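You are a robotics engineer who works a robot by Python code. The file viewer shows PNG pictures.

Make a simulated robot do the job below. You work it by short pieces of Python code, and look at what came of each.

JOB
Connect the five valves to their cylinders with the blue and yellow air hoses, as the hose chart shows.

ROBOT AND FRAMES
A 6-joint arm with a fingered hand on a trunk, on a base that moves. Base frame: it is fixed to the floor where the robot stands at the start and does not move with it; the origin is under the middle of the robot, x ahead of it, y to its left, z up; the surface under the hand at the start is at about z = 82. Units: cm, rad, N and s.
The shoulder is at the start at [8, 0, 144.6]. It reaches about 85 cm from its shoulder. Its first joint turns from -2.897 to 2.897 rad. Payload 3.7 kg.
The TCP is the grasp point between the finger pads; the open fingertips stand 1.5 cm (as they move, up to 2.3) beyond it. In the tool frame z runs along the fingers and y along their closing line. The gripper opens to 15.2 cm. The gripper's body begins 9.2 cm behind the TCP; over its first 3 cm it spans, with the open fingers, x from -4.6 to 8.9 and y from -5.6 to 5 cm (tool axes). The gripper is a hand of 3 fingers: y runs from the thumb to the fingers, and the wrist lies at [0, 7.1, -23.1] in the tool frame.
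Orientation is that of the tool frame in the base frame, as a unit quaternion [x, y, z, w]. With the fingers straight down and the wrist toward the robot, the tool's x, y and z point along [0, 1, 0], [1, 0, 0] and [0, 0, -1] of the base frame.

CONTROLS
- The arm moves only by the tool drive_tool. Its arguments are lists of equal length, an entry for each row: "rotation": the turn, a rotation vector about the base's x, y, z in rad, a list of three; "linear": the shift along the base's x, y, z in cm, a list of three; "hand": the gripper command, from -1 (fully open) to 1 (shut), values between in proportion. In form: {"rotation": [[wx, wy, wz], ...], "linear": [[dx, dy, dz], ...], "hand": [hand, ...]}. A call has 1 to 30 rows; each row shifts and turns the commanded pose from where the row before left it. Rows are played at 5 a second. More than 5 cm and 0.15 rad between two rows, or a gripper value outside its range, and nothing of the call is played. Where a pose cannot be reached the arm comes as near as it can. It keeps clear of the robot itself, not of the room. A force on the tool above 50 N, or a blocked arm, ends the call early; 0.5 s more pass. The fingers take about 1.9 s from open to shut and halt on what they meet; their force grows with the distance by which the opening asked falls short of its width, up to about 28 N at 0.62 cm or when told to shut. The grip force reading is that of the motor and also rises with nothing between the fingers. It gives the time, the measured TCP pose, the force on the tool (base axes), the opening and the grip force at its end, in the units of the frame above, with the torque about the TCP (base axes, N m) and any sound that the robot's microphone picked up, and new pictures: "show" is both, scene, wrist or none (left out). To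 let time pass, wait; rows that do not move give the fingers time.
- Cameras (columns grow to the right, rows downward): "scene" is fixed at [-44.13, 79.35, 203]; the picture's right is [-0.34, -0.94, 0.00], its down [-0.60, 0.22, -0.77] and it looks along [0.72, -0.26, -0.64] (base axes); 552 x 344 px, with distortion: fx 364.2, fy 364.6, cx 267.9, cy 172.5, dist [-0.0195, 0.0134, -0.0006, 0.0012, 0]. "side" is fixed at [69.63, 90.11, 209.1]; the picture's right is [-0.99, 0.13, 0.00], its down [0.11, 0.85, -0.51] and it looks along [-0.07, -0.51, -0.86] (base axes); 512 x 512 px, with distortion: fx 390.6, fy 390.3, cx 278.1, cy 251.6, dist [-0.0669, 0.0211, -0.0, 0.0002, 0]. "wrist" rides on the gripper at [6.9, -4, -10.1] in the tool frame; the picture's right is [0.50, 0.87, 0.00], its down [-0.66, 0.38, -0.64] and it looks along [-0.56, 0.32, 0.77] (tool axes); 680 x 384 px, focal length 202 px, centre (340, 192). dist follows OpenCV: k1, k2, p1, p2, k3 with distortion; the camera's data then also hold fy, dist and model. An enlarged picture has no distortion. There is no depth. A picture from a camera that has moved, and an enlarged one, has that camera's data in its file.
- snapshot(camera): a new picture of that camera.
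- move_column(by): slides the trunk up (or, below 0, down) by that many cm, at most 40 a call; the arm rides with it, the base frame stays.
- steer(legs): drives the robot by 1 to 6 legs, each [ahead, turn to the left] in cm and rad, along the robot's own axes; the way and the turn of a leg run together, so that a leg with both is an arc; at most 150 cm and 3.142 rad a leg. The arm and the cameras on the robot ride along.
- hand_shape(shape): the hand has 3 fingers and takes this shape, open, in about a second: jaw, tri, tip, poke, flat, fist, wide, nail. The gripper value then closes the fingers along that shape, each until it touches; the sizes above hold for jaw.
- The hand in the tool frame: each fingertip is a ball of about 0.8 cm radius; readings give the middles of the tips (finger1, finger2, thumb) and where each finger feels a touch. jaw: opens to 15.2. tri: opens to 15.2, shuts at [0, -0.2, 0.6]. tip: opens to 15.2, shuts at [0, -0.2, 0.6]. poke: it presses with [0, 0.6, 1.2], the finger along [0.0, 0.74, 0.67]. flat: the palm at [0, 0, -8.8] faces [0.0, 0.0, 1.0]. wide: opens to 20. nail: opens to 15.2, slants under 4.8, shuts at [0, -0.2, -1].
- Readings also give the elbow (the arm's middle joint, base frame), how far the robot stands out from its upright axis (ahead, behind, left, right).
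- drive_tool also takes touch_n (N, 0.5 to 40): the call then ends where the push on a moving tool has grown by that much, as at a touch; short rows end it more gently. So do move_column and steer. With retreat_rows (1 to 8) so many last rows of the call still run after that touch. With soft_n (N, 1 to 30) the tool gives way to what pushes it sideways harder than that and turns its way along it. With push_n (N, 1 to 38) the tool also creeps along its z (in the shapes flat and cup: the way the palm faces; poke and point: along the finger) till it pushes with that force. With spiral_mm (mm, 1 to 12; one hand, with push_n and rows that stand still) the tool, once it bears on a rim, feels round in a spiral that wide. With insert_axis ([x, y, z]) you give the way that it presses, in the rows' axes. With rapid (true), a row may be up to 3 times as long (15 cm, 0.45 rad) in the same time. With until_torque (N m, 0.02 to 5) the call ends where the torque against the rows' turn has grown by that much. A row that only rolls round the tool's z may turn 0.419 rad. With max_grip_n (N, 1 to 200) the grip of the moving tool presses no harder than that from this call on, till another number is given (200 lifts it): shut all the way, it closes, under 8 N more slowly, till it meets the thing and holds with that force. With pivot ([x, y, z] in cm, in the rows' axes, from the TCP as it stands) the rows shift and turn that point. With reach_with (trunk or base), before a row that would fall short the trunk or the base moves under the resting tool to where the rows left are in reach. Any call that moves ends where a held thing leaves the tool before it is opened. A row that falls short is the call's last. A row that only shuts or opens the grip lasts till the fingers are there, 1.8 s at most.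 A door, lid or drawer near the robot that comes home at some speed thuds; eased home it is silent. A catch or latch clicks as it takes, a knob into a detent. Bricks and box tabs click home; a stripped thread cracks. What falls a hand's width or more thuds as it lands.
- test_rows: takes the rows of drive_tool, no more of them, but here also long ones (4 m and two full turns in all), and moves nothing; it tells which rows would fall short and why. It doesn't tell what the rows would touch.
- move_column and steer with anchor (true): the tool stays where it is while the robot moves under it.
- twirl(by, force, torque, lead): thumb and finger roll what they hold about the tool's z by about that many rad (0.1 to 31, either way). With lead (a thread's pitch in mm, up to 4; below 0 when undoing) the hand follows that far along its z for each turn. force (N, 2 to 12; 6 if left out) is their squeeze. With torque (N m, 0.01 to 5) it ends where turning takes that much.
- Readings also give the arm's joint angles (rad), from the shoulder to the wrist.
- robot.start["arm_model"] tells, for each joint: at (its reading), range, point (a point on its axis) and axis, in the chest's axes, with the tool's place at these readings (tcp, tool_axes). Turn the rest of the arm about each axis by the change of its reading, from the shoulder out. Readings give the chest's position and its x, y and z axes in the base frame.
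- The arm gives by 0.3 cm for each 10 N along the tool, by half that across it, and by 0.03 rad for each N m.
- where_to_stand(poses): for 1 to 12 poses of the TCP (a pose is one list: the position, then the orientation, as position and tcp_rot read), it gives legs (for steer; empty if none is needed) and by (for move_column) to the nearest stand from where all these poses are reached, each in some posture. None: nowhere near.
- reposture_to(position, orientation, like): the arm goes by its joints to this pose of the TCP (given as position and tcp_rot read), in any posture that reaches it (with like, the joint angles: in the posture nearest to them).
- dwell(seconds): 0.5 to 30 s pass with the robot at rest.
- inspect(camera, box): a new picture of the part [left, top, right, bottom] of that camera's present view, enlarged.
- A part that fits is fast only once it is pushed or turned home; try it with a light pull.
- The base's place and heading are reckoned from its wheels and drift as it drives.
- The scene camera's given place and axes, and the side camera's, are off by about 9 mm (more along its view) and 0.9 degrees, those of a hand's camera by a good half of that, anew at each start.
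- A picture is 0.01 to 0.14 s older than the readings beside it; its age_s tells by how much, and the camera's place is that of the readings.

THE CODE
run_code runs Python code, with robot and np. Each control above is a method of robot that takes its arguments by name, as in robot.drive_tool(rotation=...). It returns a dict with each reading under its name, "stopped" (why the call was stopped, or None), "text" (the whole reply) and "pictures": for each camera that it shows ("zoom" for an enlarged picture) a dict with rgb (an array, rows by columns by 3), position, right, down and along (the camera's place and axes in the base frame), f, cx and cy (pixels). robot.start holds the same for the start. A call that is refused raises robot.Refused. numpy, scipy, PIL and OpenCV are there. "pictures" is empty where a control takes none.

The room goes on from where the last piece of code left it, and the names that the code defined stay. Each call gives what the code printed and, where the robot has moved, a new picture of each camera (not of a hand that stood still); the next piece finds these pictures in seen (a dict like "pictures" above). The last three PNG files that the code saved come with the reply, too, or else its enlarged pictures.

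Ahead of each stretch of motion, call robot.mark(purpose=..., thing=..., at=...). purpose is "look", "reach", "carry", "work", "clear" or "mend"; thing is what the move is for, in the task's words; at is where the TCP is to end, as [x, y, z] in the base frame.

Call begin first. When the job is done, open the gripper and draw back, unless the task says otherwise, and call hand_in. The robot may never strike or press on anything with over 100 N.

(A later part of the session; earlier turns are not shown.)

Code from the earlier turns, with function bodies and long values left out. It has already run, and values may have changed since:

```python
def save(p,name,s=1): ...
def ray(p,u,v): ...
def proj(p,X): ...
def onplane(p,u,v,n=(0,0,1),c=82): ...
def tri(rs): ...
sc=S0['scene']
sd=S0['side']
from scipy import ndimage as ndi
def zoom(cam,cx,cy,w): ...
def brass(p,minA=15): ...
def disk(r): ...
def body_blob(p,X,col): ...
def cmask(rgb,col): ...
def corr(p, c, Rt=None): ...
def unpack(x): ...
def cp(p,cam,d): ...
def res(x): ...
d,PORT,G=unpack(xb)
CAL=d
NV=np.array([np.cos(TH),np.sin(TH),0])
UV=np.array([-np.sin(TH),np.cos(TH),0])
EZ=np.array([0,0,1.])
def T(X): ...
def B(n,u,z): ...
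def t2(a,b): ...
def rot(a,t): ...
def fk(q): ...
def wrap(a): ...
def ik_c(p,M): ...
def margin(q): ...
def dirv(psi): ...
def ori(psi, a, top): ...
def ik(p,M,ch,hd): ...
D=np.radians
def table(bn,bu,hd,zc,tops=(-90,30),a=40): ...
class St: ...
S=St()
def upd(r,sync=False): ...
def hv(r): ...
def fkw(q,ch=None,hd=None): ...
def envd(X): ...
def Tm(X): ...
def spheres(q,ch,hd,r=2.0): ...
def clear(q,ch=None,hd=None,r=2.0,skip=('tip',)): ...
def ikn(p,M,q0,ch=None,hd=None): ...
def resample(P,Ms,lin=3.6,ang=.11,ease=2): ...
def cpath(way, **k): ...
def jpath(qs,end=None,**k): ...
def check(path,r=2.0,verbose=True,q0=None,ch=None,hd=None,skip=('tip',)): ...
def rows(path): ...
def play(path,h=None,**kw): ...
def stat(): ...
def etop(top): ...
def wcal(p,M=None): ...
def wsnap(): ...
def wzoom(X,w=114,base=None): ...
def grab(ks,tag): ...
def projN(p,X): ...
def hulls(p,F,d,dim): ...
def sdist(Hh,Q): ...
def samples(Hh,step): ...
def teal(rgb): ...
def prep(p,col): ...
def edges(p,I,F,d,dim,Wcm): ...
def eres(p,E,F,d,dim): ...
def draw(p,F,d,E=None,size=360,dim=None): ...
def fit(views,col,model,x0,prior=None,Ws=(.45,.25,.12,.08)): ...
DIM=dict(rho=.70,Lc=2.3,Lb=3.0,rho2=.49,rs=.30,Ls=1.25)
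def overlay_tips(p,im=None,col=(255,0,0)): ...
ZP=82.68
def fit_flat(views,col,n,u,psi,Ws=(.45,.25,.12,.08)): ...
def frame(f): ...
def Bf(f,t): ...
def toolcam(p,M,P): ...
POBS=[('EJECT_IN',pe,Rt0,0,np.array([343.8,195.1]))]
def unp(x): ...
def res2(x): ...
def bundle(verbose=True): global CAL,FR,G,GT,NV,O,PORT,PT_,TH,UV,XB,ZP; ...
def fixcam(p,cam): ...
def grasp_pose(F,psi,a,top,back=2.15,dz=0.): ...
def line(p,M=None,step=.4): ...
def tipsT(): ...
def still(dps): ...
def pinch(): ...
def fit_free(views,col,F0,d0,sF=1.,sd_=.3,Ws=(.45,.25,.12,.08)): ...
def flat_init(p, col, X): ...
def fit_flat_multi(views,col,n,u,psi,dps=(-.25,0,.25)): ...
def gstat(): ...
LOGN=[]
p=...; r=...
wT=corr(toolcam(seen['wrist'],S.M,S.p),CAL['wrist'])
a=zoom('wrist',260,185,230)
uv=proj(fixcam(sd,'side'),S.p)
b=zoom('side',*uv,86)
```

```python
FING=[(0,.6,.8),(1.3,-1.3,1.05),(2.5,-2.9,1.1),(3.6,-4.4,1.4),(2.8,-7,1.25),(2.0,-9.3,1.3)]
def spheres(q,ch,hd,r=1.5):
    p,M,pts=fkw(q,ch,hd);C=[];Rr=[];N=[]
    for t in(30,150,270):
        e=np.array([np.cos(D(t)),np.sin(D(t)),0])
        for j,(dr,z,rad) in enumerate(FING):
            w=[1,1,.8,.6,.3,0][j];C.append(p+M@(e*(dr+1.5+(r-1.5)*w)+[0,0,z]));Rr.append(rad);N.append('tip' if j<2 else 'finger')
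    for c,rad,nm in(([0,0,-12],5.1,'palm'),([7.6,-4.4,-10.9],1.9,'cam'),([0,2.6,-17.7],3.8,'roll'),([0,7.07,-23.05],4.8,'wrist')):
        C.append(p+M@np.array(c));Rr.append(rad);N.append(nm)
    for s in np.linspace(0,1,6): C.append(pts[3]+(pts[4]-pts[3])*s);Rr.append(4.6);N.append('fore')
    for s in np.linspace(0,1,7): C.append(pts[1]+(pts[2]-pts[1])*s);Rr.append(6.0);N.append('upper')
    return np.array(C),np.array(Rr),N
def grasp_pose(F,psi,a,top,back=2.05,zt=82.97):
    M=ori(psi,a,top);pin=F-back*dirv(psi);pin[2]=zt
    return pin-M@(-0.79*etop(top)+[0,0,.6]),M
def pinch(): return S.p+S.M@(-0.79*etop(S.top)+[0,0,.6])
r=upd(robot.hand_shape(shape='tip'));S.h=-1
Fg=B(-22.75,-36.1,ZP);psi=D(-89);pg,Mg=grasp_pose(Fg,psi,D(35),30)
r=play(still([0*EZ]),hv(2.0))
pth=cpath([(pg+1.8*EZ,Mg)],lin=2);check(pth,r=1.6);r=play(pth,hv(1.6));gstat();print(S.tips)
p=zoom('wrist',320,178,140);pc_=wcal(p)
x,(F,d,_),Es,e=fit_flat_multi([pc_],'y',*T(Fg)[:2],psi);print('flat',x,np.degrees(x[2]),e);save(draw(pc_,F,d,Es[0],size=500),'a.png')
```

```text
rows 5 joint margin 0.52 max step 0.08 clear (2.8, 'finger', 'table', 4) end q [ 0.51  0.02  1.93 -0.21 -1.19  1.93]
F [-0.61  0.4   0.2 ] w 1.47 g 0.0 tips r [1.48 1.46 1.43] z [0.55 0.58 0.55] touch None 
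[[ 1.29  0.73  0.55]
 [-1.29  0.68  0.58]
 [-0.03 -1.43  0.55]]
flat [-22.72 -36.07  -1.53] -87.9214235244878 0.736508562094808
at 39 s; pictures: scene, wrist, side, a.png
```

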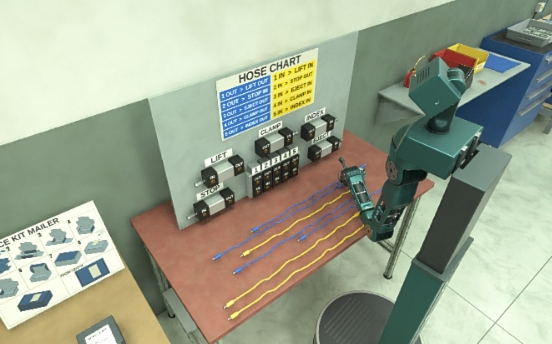

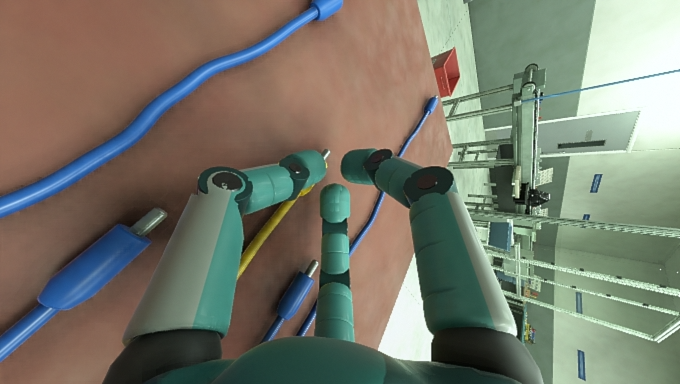

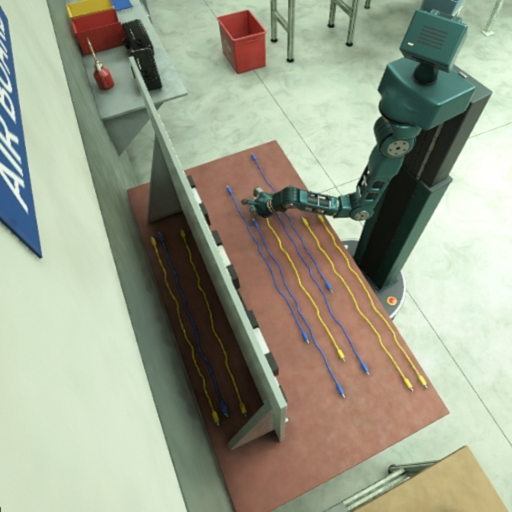

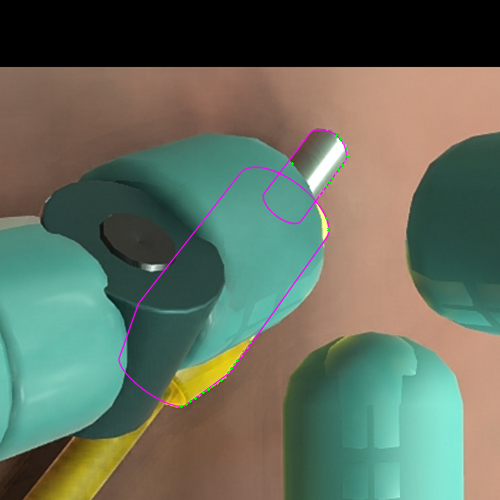

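```python
def tstat():
    gstat();print(' tips',tipsT().round(2).tolist(),'touch',Tm(S.p+np.array([t for t in S.r['touch'] if t])@S.M.T).round(2).tolist() if S.r.get('touch') else None)
pg,Mg=grasp_pose(F,x[2],D(35),30);Fg=F.copy();psi=x[2]
r=play(line(pg-.2*EZ,Mg,.25),touch_n=3.5);tstat()
p=zoom('wrist',330,175,114);save(p,'a.png')
```

```text
STOP: stopped in row 9: the force on the tool changed by as much as was asked; the commanded pose now lies on the row's line, as far along as the tool got
F [ 0.15  0.79 -0.2 ] w 1.59 g 0.0 tips r [1.57 1.59 1.67] z [0.62 0.59 0.61] touch [None, [-1.09, 0.2, 0.65], [-0.52, -1.4, 1.16]] 
 tips [[-22.86, -35.25, 84.91], [-24.29, -33.93, 82.98], [-21.46, -33.83, 82.96]] touch [[-23.63, -33.93, 82.91], [-21.95, -34.11, 82.37]]
at 42 s; pictures: scene, wrist, side, a.png
```

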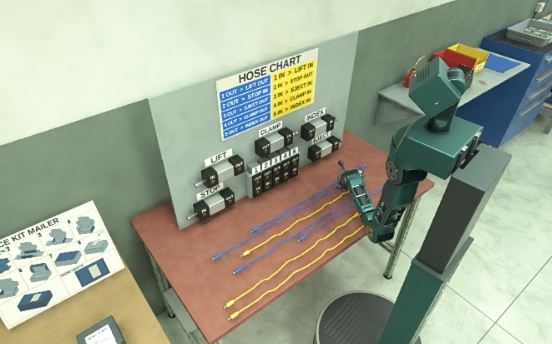

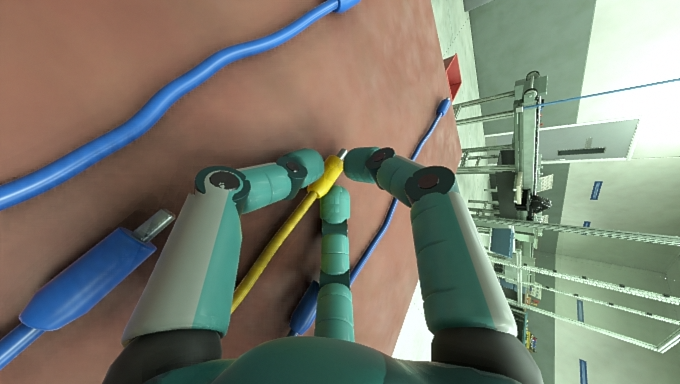

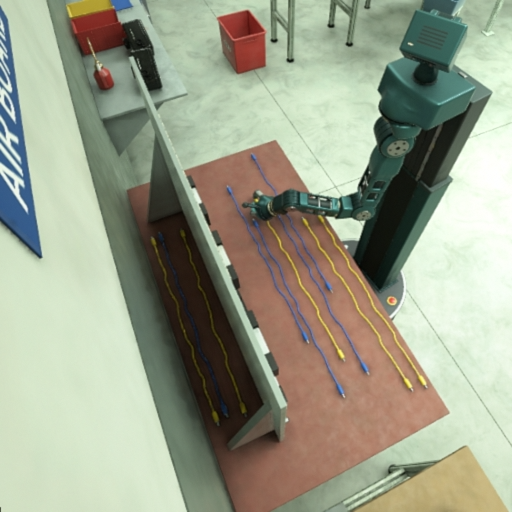

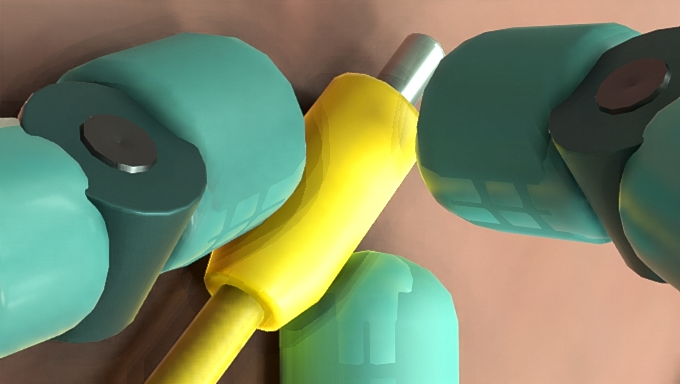

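```python
r=play(still([0*EZ]*6),hv(1.4),max_grip_n=6);tstat()
p=zoom('wrist',330,175,114);save(p,'a.png')
```

```text
F [ 0.29 -0.41  0.2 ] w 1.46 g 2.5 tips r [1.03 1.45 1.65] z [0.39 0.64 0.54] touch [None, [-1.11, 0.09, 0.71], [-0.38, -1.08, 0.69]] 
 tips [[-22.91, -34.74, 84.57], [-24.19, -33.99, 83.0], [-21.52, -33.74, 82.95]] touch [[-23.56, -33.91, 82.79], [-22.18, -33.88, 82.84]]
at 43 s; pictures: scene, wrist, side, a.png
```

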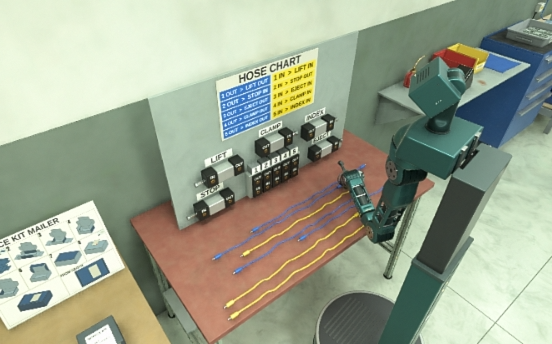

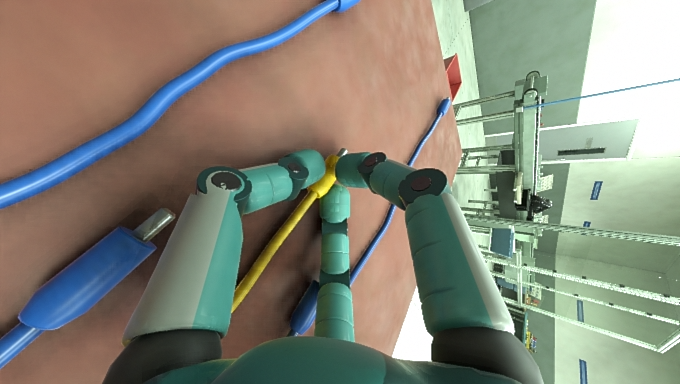

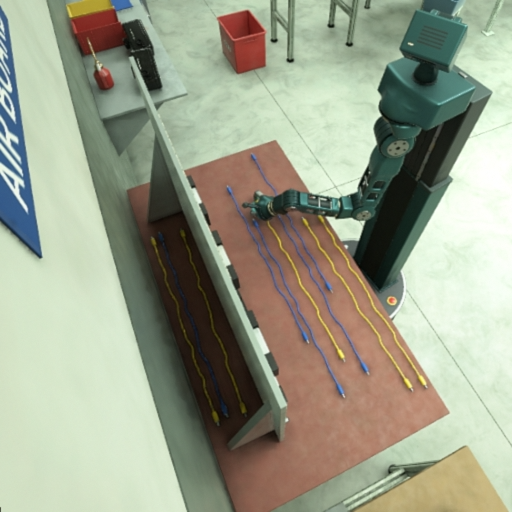

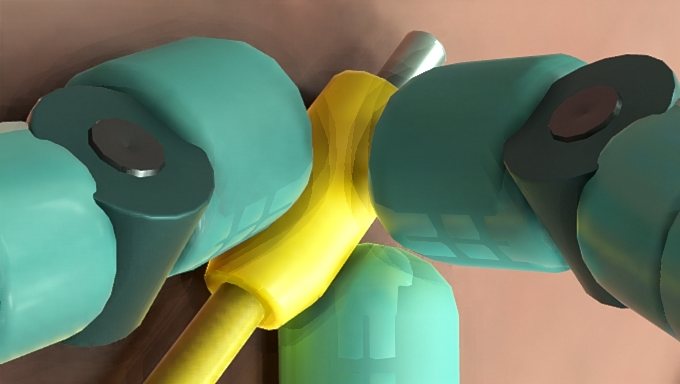

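```python
robot.mark(purpose='carry',thing='yellow air hose',at=(PORT['EJECT_IN']-2*NV).tolist())
r=play(still([0*EZ,.3*EZ,.5*EZ,.7*EZ,.8*EZ,.7*EZ,0*EZ]),hv(1.4));tstat()
p=zoom('wrist',330,175,114);save(p,'a.png')
```

```text
F [-0.19  0.06  0.1 ] w 1.4 g 2.7 tips r [1.03 1.45 1.65] z [0.39 0.64 0.54] touch [None, [-1.17, 0.07, 0.71], [-0.34, -1.0, 0.69]] 
 tips [[-22.92, -34.94, 87.36], [-24.21, -34.19, 85.79], [-21.54, -33.93, 85.74]] touch [[-23.59, -34.07, 85.53], [-22.25, -34.11, 85.7]]
at 45 s; pictures: scene, wrist, side, a.png
```

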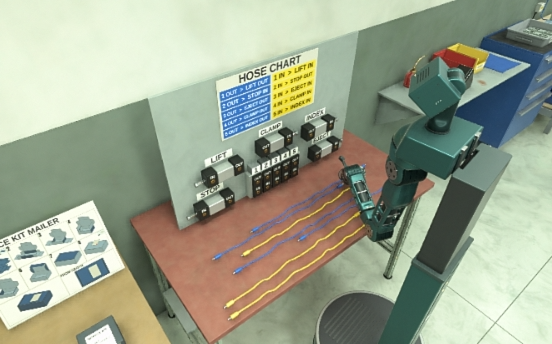

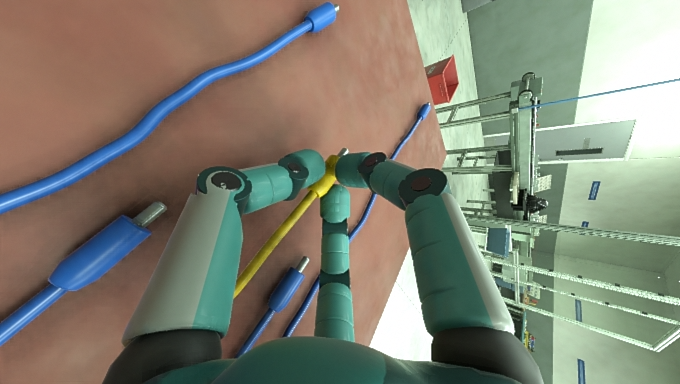

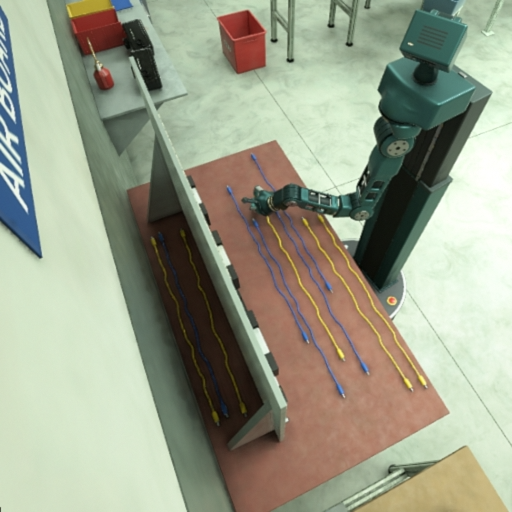

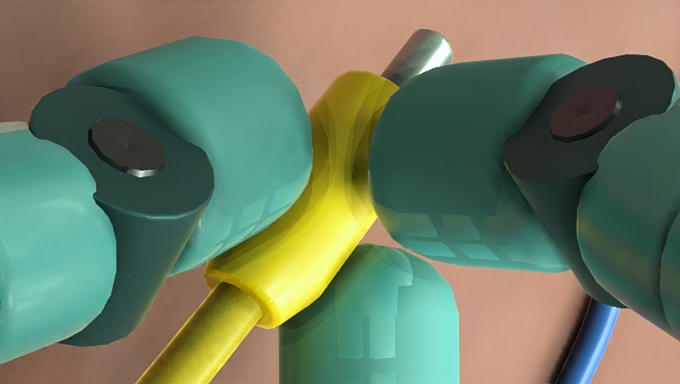

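```python
p0=p
r=play(still([0*EZ]*7),hv(1.24),max_grip_n=6);tstat()
p=zoom('wrist',330,175,114);save(p,'a.png')
```

```text
F [ 0.32 -0.63 -0.5 ] w 1.4 g 2.7 tips r [1.03 1.45 1.65] z [0.39 0.64 0.54] touch [None, [-1.15, 0.09, 0.67], [-0.37, -1.02, 0.78]] 
 tips [[-22.93, -34.95, 87.35], [-24.21, -34.2, 85.78], [-21.54, -33.94, 85.73]] touch [[-23.61, -34.06, 85.57], [-22.25, -34.18, 85.6]]
at 46 s; pictures: scene, wrist, side, a.png
```

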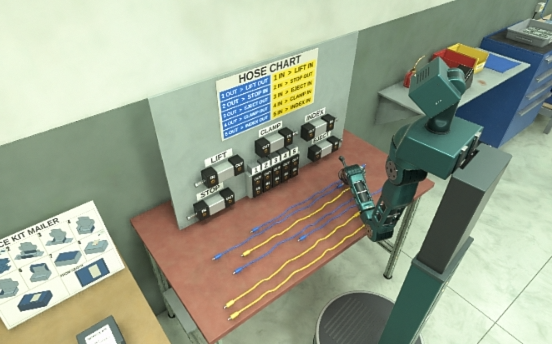

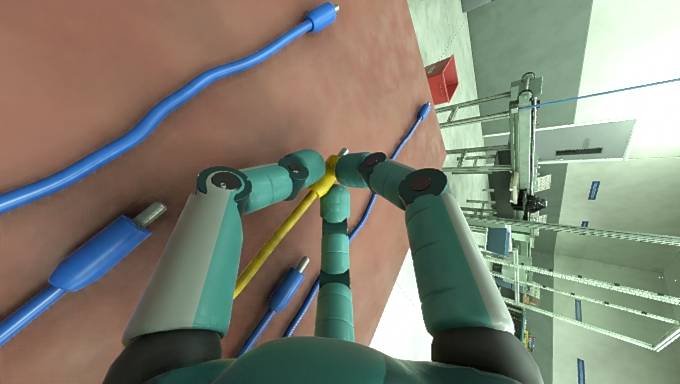

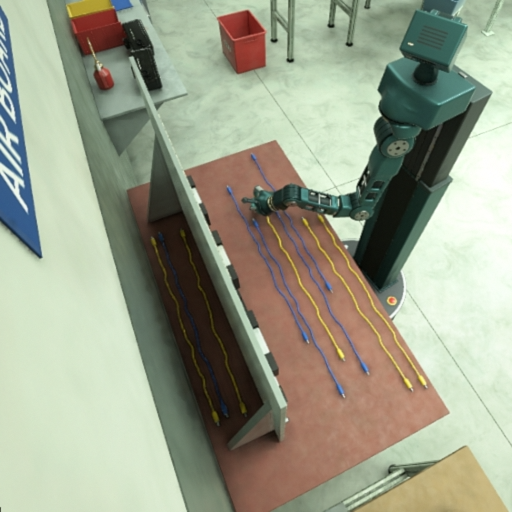

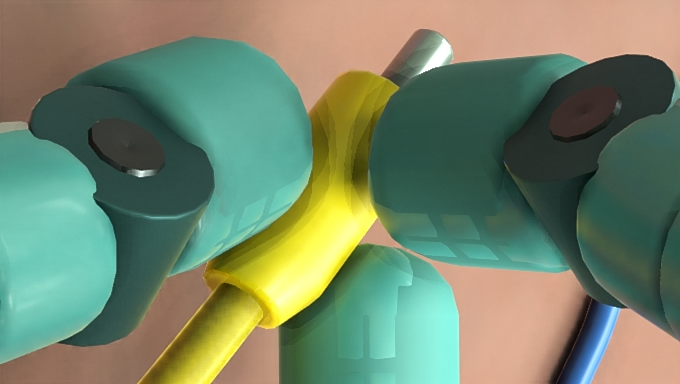

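```python
r=play(still([0*EZ]*6),hv(1.24),max_grip_n=12);tstat()
p=zoom('wrist',330,175,114);save(p,'a.png')
```

```text
F [ 0.29 -0.41 -0.2 ] w 1.4 g 5.1 tips r [0.63 1.45 1.51] z [0.18 0.64 0.51] touch [None, [-1.03, 0.08, 0.72], [-0.36, -1.0, 0.6]] 
 tips [[-22.89, -34.54, 87.13], [-24.21, -34.2, 85.77], [-21.63, -34.0, 85.84]] touch [[-23.53, -34.16, 85.61], [-22.27, -34.04, 85.71]]
at 48 s; pictures: scene, wrist, side, a.png
```

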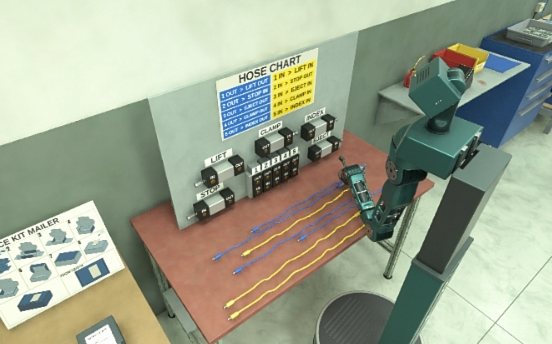

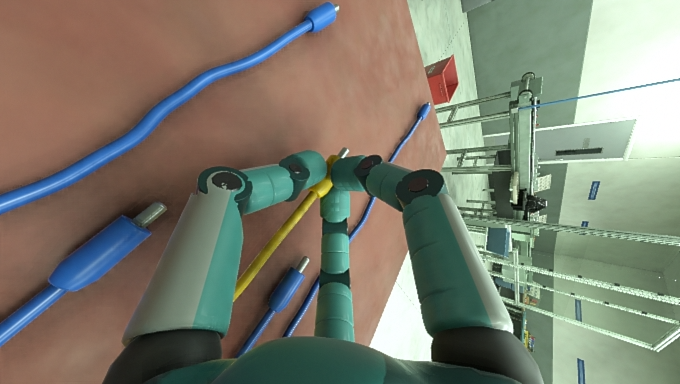

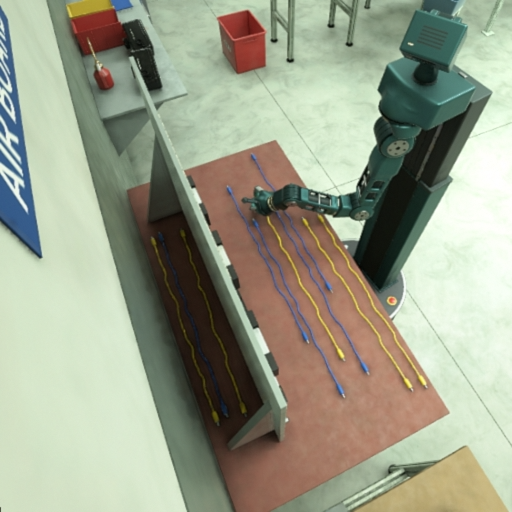

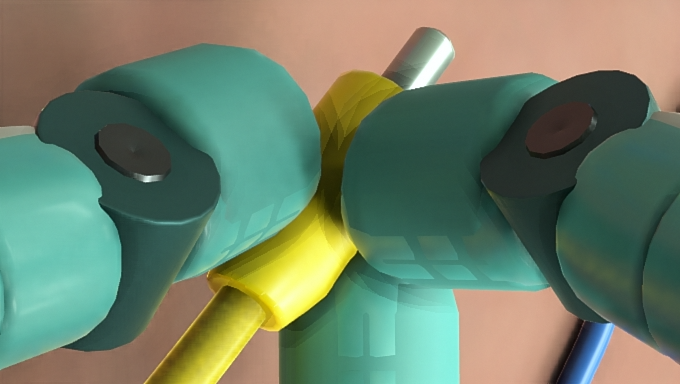

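```python
def inhand(col,Ft=None,dt=None,name='a.png',verbose=True,multi=True):
    p=zoom('wrist',332,172,114);pc_=wcal(p);e_=etop(S.top)
    if Ft is None:
        dt=np.cos(D(35))*np.array([0,0,1.])+np.sin(D(35))*e_;up=-np.sin(D(35))*np.array([0,0,1.])+np.cos(D(35))*e_
        Ft=-.77*e_+[0,0,.6]-.27*up+2.05*dt
    F0=S.p+S.M@Ft;d0=S.M@dt;best=None
    for o in ([0,0,0],) if not multi else ([0,0,0],.25*pc_['right'],-.25*pc_['right'],.25*pc_['down'],-.25*pc_['down']):
        F,d,Es,e=fit_free([pc_],col,F0+o,d0,sF=.25,sd_=.12,Ws=(.3,.18,.1,.06));sc_=(np.abs(eres(pc_,Es[0],F,d,DIM))<1.2).sum()
        if best is None or sc_>best[0]: best=(sc_,F,d,Es,e)
    sc_,F,d,Es,e=best;S.Ft=S.M.T@(F-S.p);S.dt=S.M.T@d;S.last=(pc_,F,d,Es[0])
    if verbose: print('in hand: F',S.Ft,'d',S.dt,'moved',S.Ft-Ft,'turned %.1f'%np.degrees(np.arccos(min(1,S.dt@dt))),'inl',sc_,'/',sum(len(E) for E in Es[0]),'e %.2f'%e,'| world d',np.array([d@NV,d@UV,d[2]]),'tip',T(F+d*DIM['Ls']))
    if name: save(draw(pc_,F,d,Es[0],size=500),name)
    return F,d
F,d=inhand('y')
def align(d0,d1):
    v=np.cross(d0,d1);s=np.linalg.norm(v);return np.eye(3) if s<1e-9 else rot(v/s,np.arctan2(s,d0@d1))
def plug_pose(port,gap,roll=0.,a=35):
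    # stem tip gap cm before the port face, plug along the panel normal
    M=ori(0,D(a),S.top);M=align(M@S.dt,NV)@M;M=rot(NV,roll)@M
    return PORT[port]-NV*(gap+DIM['Ls'])-M@S.Ft,M
p1,M1=plug_pose('EJECT_IN',2.5);q1=ikn(p1,M1,S.q);print(q1,clear(q1),clear(ikn(*plug_pose('EJECT_IN',-1.25),q1)))
pm=B(-16,-37,91);Mm=ori(D(-45),D(35),30)
pth=cpath([(S.cp+3*EZ,S.cM),(pm,Mm),(p1-3*NV+.5*EZ,M1),(p1,M1)],lin=3,ang=.1);check(pth,r=1.5)
w,l=rows(pth);print(robot.test_rows(rotation=w.tolist(),linear=l.tolist(),hand=[S.h]*len(l))['text'])
```

```text
in hand: F [ 0.35 -0.16  2.37] d [0.58 0.28 0.77] moved [ 0.19 -0.25 -0.06] turned 5.3 inl 39 / 47 e 0.84 | world d [ 0.08 -0.99  0.08] tip [-22.46 -37.34  85.65]
[ 0.96  0.76  0.98  0.76 -1.82  0.16] (4.5, 'finger', 'EJECT') (1.6, 'finger', 'EJECT')
rows 19 joint margin 0.10 max step 0.19 clear (4.7, 'finger', 'EJECT', 18) end q [ 0.96  0.76  0.98  0.76 -1.82  0.16]
every row is in reach
fingertips at the last pose, as now bent (base frame): [[85.0, -8.5, 91.0], [84.8, -9.9, 89.7], [84.0, -7.5, 89.8]]
at 48 s; pictures: scene, wrist, side, a.png
```

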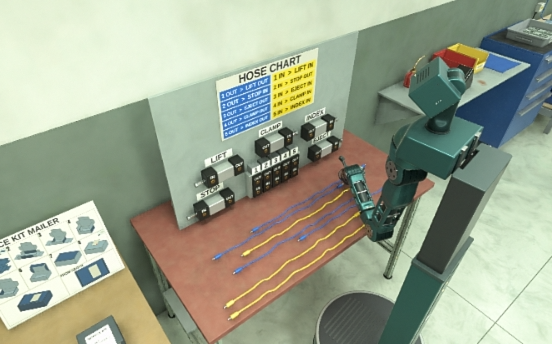

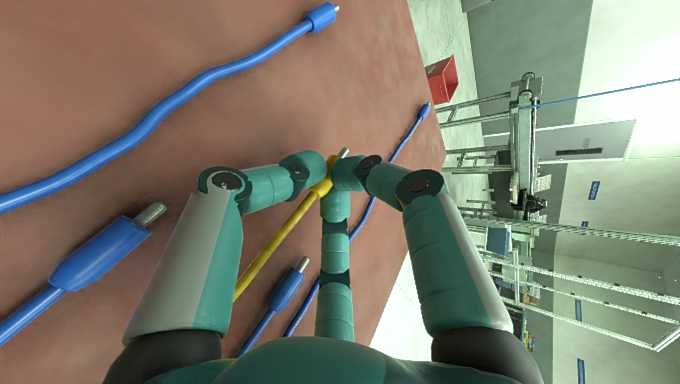

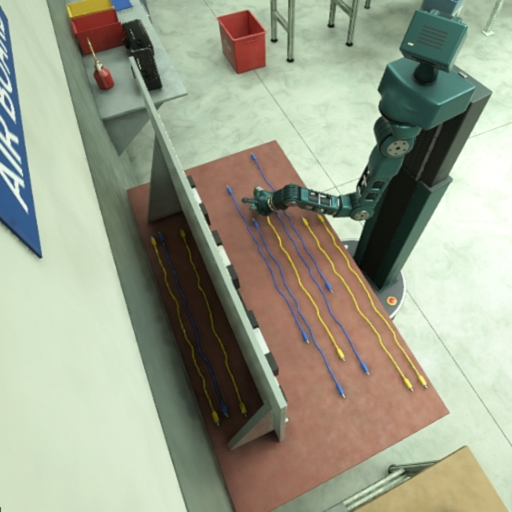

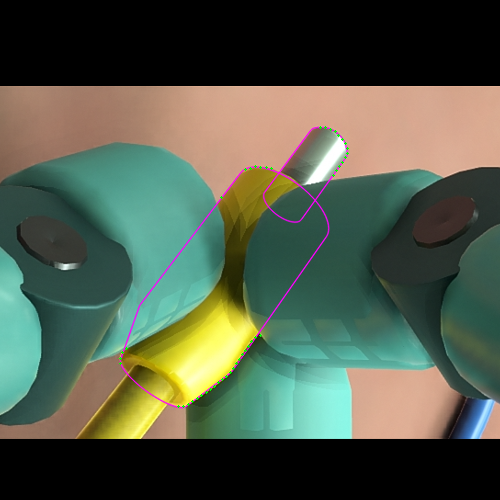

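```python
r=play(pth);stat();tstat()
S.wp=wsnap()
def port_obs(name,w=114,add=True,show=None):
    p=wzoom(PORT[name],w);pc_=wcal(p);uv=proj(pc_,PORT[name]);c=brass(p,300)
    if not c: return p,None
    c=np.array(c);i=np.linalg.norm(c[:,:2]-uv,axis=1).argmin();return p,c[i]
p,c=port_obs('EJECT_IN');print(c,proj(wcal(p),PORT['EJECT_IN']));save(p,'a.png',1.5)
uv=proj(fixcam(sd,'side'),PORT['EJECT_IN']-3*NV);save(zoom('side',*uv,86),'b.png',1.3);uv=proj(fixcam(sc,'scene'),PORT['EJECT_IN']-3*NV);save(zoom('scene',*uv,92),'c.png',1.5)
```

```text
T [ -5.41 -39.81  90.76] err [0.32 0.07 0.08] 0.006 F [0.32 0.   0.3 ] q [ 0.96  0.78  0.96  0.75 -1.81  0.16] zc 129.3 tips r [0.38 1.05 1.18] z [0.05 0.46 0.44] grip 8.3 
F [0.32 0.   0.3 ] w 1.32 g 8.3 tips r [0.38 1.05 1.18] z [0.05 0.46 0.44] touch None 
 tips [[-5.13, -39.82, 91.02], [-5.43, -40.73, 90.08], [-5.36, -38.76, 90.07]] touch None
[ 316.11  195.95 8743.  ] [341.6  191.36]
at 52 s; pictures: scene, wrist, side, a.png, b.png, c.png
```

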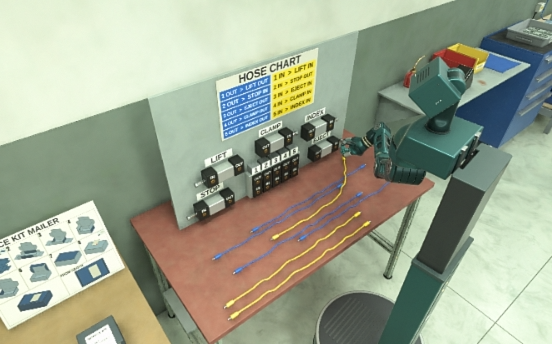

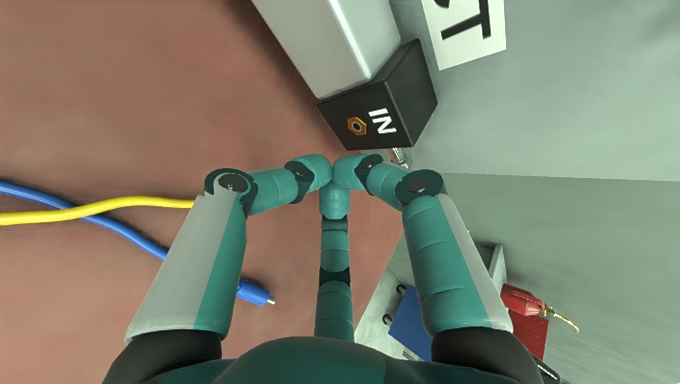

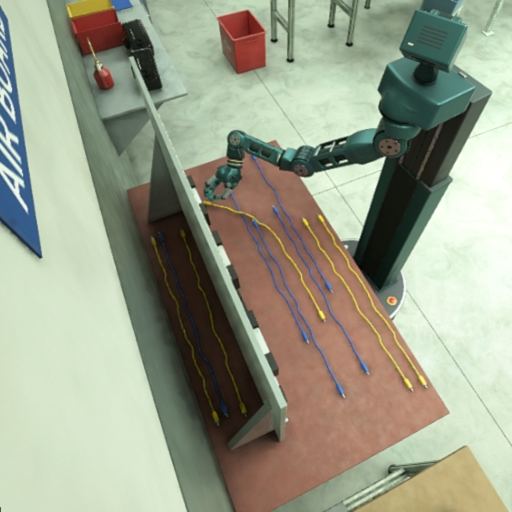

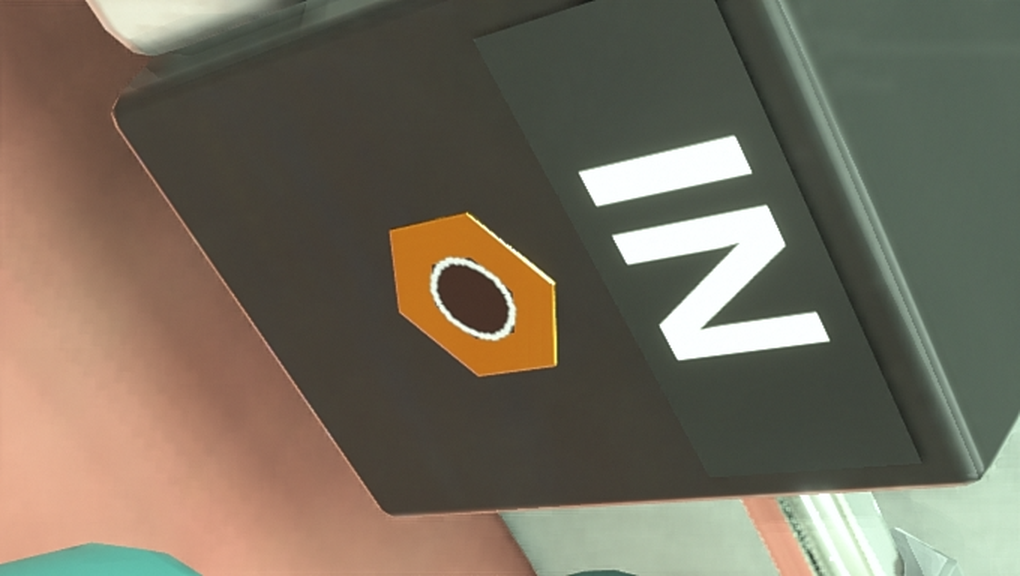

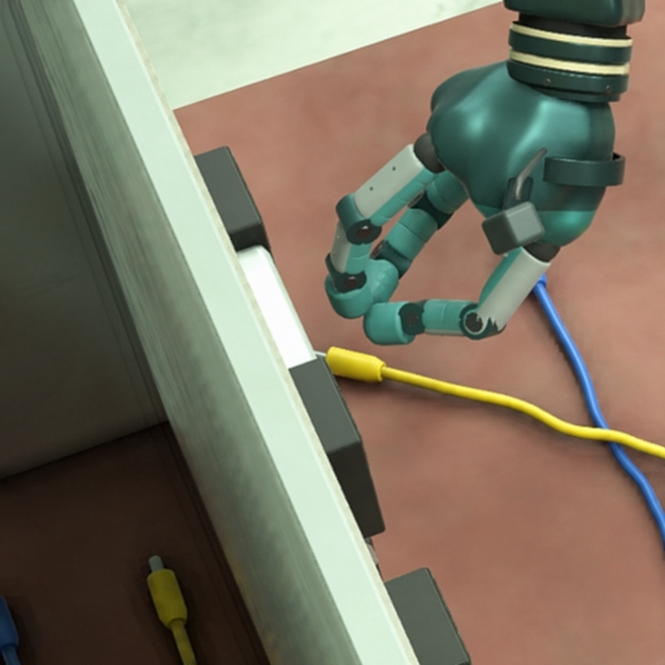

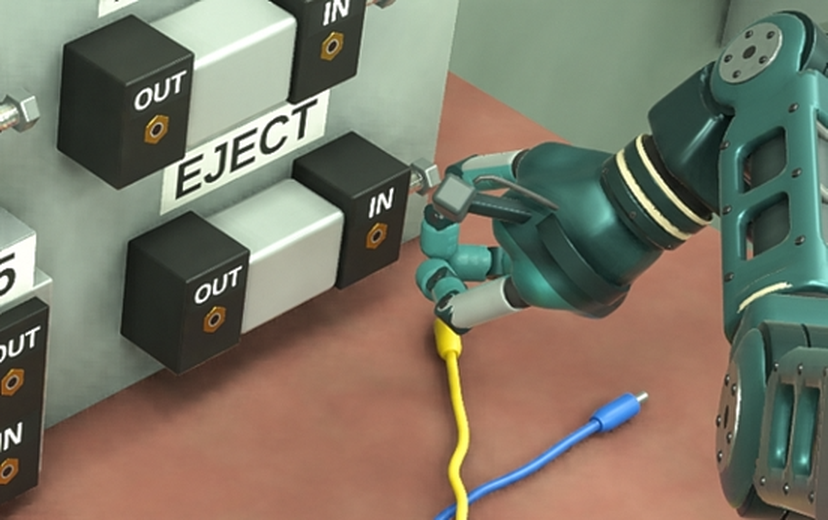

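```python
POBS.append(('EJECT_IN',p,S.M.copy(),1,c[:2]+.5));HEX=[('EJECT_IN',p,S.M.copy())]
def fixzoom(cam,X,w=None):
    uv=proj(fixcam(sd if cam=='side' else sc,cam),X);return fixcam(zoom(cam,*uv,w or (86 if cam=='side' else 92)),cam)
def rough(p,col,X):
    # nearest plug body to X: centre and heading (toward the end without hose)
    c,m=body_blob(p,X,col);ys,xs=np.nonzero(m);Q=np.array([onplane(p,u+.5,v+.5,c=ZP) for u,v in zip(xs[::5],ys[::5])]);C=Q.mean(0);best=None
    full=cmask(p['rgb'],col);cand=[]
    for a in np.radians(np.arange(0,360,6)):
        d=dirv(a);uv=projN(p,np.array([C-s*d-.25*EZ*(s>1.8) for s in np.arange(.2,3.6,.2)]+[C+s*d for s in np.arange(.2,1.4,.2)])).round().astype(int)
        ok=(uv[:,0]>=0)&(uv[:,0]<full.shape[1])&(uv[:,1]>=0)&(uv[:,1]<full.shape[0]);cand.append(full[uv[ok,1],uv[ok,0]].sum())
    cand=ndi.gaussian_filter1d(np.array(cand,float),1.5,mode='wrap');a=wrap(np.radians(6*cand.argmax()));t=T(C+1.42*dirv(a));return t[0],t[1],a
def locate(col,X,cam='side',name=None):
    p=fixzoom(cam,X);n,u,a=rough(p,col,X);x,(F,d,_),Es,e=fit_flat_multi([p],col,n,u,a,dps=(-.15,0,.15));print(cam,'F',x[:2],'yaw %.1f'%np.degrees(x[2]),'e %.2f'%e)
    im=draw(p,F,d,None,size=300)
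    if name: save(im,name)
    return F,x[2],im
F,psi,im=locate('y',B(-5,-37,ZP));F2,psi2,im2=locate('y',B(-22,22,ZP));save(np.hstack([im,im2]),'a.png')
save(zoom('side',290,280,230),'b.png',1.6)
```

```text
side F [ -3.04 -43.53] yaw -41.2 e 0.79
side F [-23.67  21.15] yaw 88.2 e 0.59
at 52 s; pictures: a.png, b.png
```

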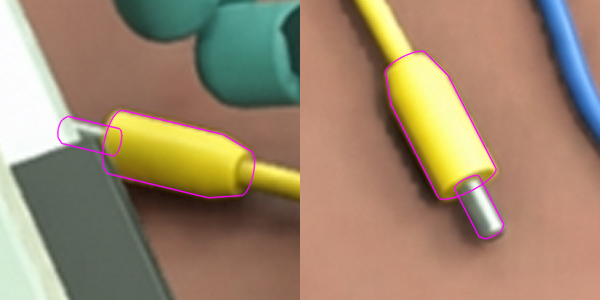

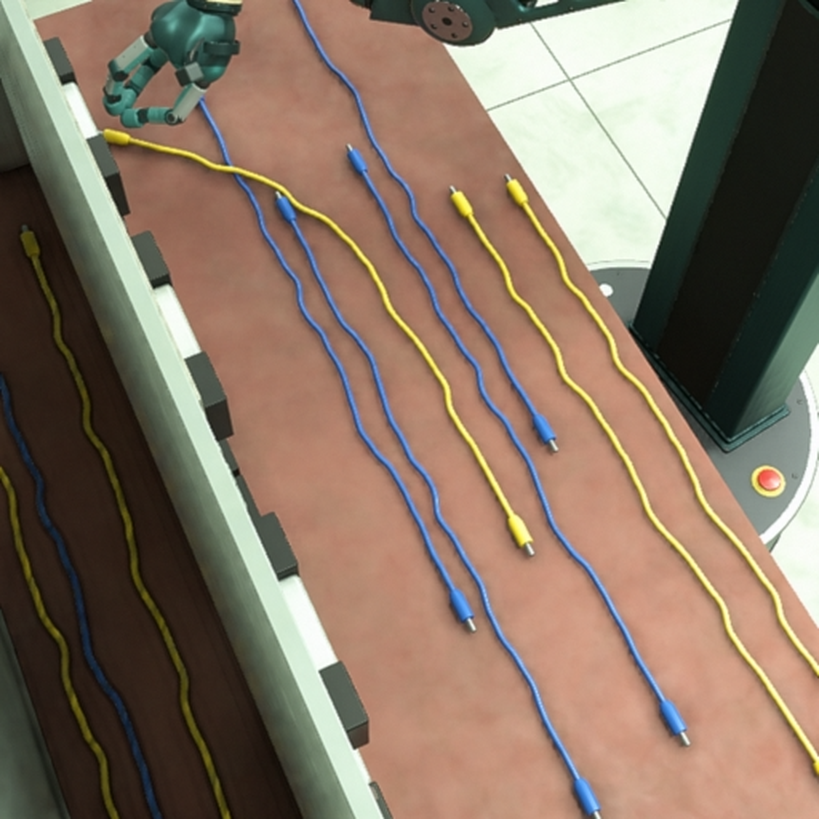

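```python
Fg=F.copy();A_=D(42);pg,Mg=grasp_pose(Fg,psi,A_,30,back=2.0)
robot.mark(purpose='mend',thing='yellow air hose',at=pg.tolist())
pth=cpath([(pg+3.0*EZ-1.0*NV,Mg)],lin=2.5,ang=.1);check(pth,r=1.6)
r=play(pth,hv(1.62));stat()
def look_flat(col,F,psi,name='a.png'):
    S.wp=wsnap();p=wzoom(F-1.0*dirv(psi),140);pc_=wcal(p)
    x,(F2,d,_),Es,e=fit_flat_multi([pc_],col,*T(F)[:2],psi,dps=(-.12,0,.12));print('flat',x[:2],'yaw %.1f'%np.degrees(x[2]),'shift',T(F2)[:2]-T(F)[:2],'inl',(np.abs(eres(pc_,Es[0],F2,d,DIM))<1.2).sum(),'e %.2f'%e)
    if name: save(draw(pc_,F2,d,Es[0],size=400),name)
    return F2,x[2]
F,psi2_=look_flat('y',Fg,psi)
p,c=port_obs('EJECT_IN');print(c,proj(wcal(p),PORT['EJECT_IN']))
```

```text
rows 9 joint margin 0.21 max step 0.10 clear (3.9, 'finger', 'EJECT', 8) end q [ 0.84  0.57  1.23  0.6  -1.39  0.82]
T [ -5.61 -42.22  86.89] err [-0.14  0.   -0.07] 0.003 F [-0.35  0.53 -0.1 ] q [ 0.84  0.57  1.24  0.59 -1.4   0.83] zc 129.3 tips r [1.58 1.51 1.6 ] z [0.57 0.58 0.67] grip 0.1 
flat [ -2.98 -43.34] yaw -40.9 shift [0.05 0.19] inl 46 e 0.36
[  306.81   195.38 23278.5 ] [340.21 191.96]
at 55 s; pictures: scene, wrist, side, a.png
```

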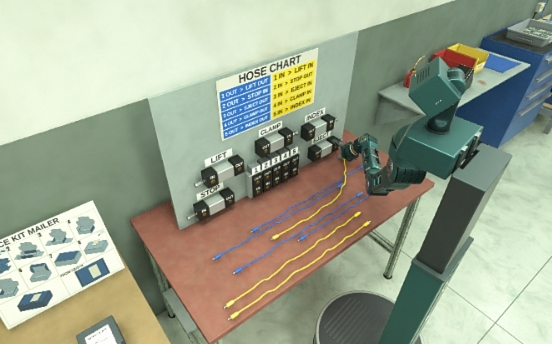

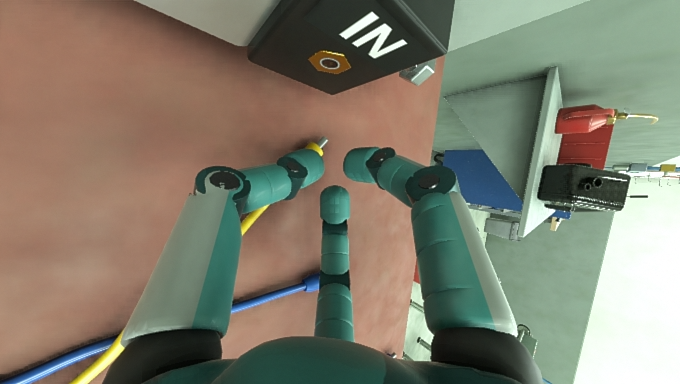

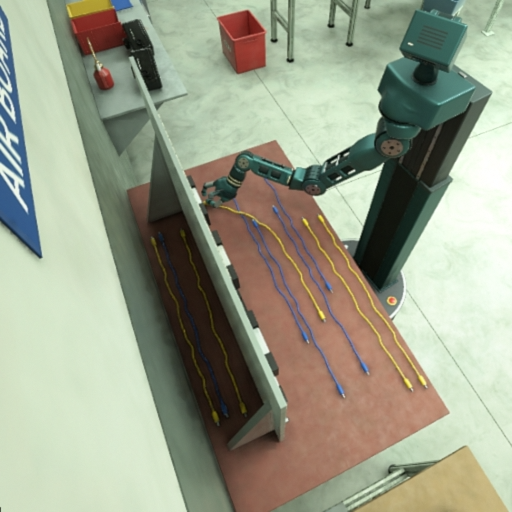

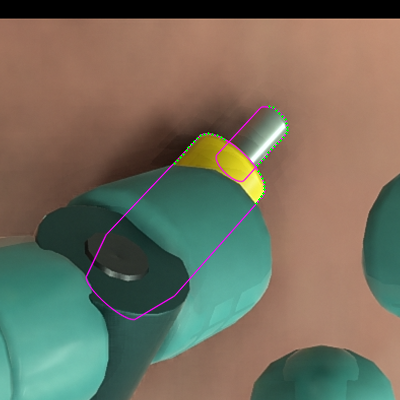

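```python
POBS.append(('EJECT_IN',p,S.M.copy(),1,c[:2]+.5));HEX.append(('EJECT_IN',p,S.M.copy()))
Fg=F.copy();psi=psi2_;pg,Mg=grasp_pose(Fg,psi,A_,30,back=2.0)
def join(*ps): return np.vstack([p[0] for p in ps]),np.concatenate([p[1] for p in ps])
def seg(p0,p1,M,step):
    n=max(1,int(np.ceil(np.linalg.norm(p1-p0)/step)));t=np.arange(1,n+1)/n;return p0+np.outer(t,p1-p0),np.array([M]*n)
r=play(join(line(pg+1.3*EZ,Mg,.6),seg(pg+1.3*EZ,pg-.25*EZ,Mg,.26)),touch_n=3.5);tstat()
r=play(still([0*EZ]*5),hv(1.24),max_grip_n=8);tstat()
pa=zoom('wrist',330,175,114)
if S.r.get('touch') and S.r['touch'][1] and S.r['touch'][2]:
    r=play(still([.3*EZ,.5*EZ,.5*EZ,.3*EZ,0*EZ]),hv(1.24));tstat()
pb=zoom('wrist',330,175,114);save(np.vstack([pa['rgb'],pb['rgb']]),'a.png')
```

```text
STOP: stopped in row 10: the force on the tool changed by as much as was asked; the commanded pose now lies on the row's line, as far along as the tool got
F [ 0.99 -0.53  2.4 ] w 1.56 g 0.1 tips r [1.58 1.51 1.6 ] z [0.57 0.58 0.67] touch [None, [-1.2, 0.11, 0.73], [-0.53, -1.47, 1.34]] 
 tips [[-3.19, -43.09, 84.77], [-5.22, -43.09, 83.07], [-3.41, -41.05, 82.94]] touch [[-4.85, -42.57, 82.76], [-3.49, -41.49, 82.19]]
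F [-0.32  0.63  0.1 ] w 1.46 g 3.5 tips r [1.06 1.49 1.41] z [0.45 0.6  0.63] touch [None, [-1.02, 0.18, 0.73], [-0.51, -1.03, 0.74]] 
 tips [[-3.47, -42.73, 84.41], [-5.2, -43.1, 83.02], [-3.48, -41.2, 83.01]] touch [[-4.75, -42.62, 82.85], [-3.96, -41.58, 82.72]]
F [-0.06  0.13  0.2 ] w 1.4 g 4.2 tips r [1.06 1.48 1.41] z [0.45 0.6  0.63] touch [None, [-1.12, 0.12, 0.77], [-0.36, -0.92, 0.7]] 
 tips [[-3.57, -42.82, 85.98], [-5.31, -43.08, 84.51], [-3.59, -41.28, 84.58]] touch [[-4.88, -42.68, 84.31], [-4.01, -41.74, 84.46]]
at 60 s; pictures: scene, wrist, side, a.png
```

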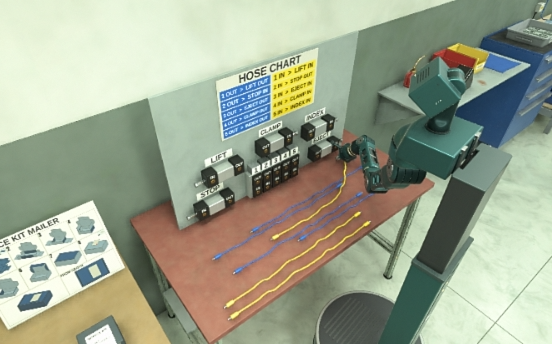

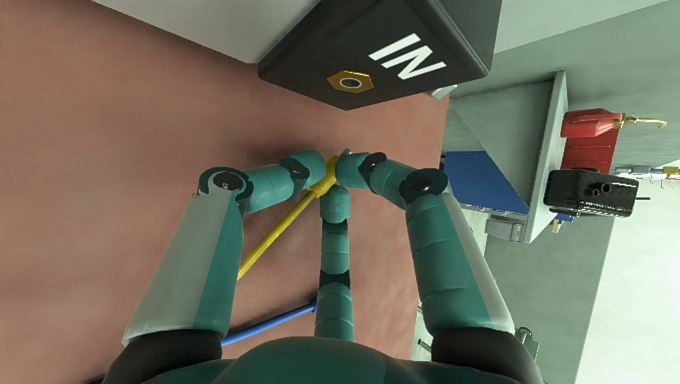

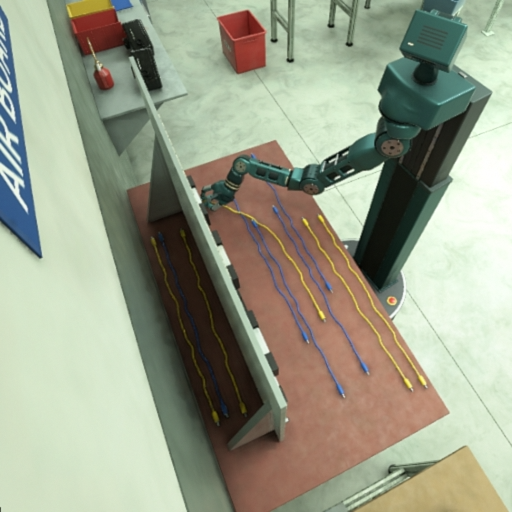

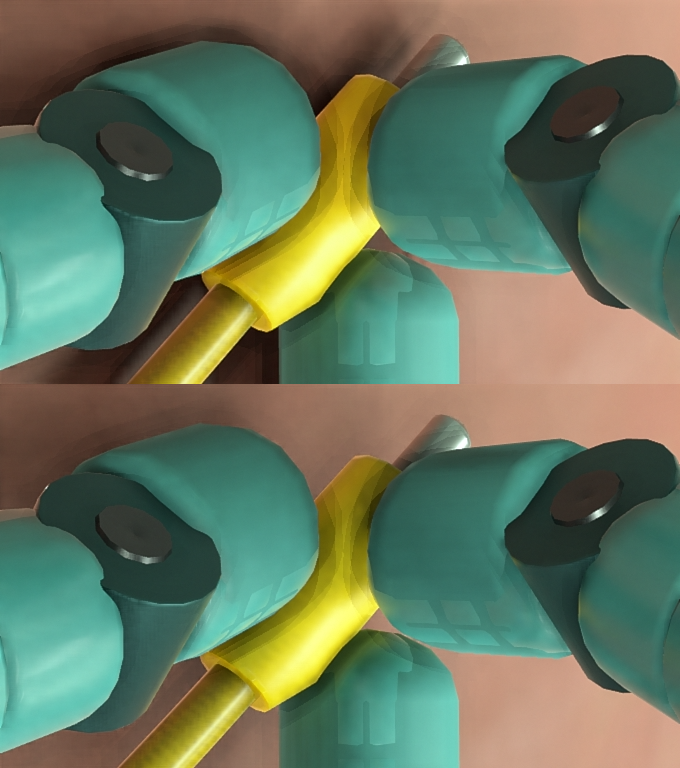

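```python
ims=[]
for g in (16,24):
    r=play(still([0*EZ]*6),1,max_grip_n=g);tstat();ims.append(zoom('wrist',330,175,114)['rgb'])
    if r['stopped'] or not r.get('touch'): break
save(np.vstack(ims),'a.png')
```

```text
F [ 0.44  0.38 -0.6 ] w 1.22 g 7.1 tips r [0.4  1.37 1.4 ] z [0.15 0.65 0.64] touch [None, [-1.2, 0.21, 0.71], [-0.39, -1.07, 0.58]] 
 tips [[-4.05, -42.43, 85.71], [-5.13, -43.15, 84.6], [-3.56, -41.32, 84.58]] touch [[-4.96, -42.75, 84.35], [-4.0, -41.57, 84.48]]
STOP: stopped in row 5: the held thing left the tool; the commanded pose is now the measured one
F [0.25 0.13 0.8 ] w 0.13 g 0.1 tips r [0.69 1.01 0.98] z [0.59 0.59 0.68] touch None 
 tips [[-3.71, -43.03, 85.8], [-4.87, -43.12, 84.91], [-3.65, -41.89, 84.89]] touch None
at 63 s; pictures: scene, wrist, side, a.png
```

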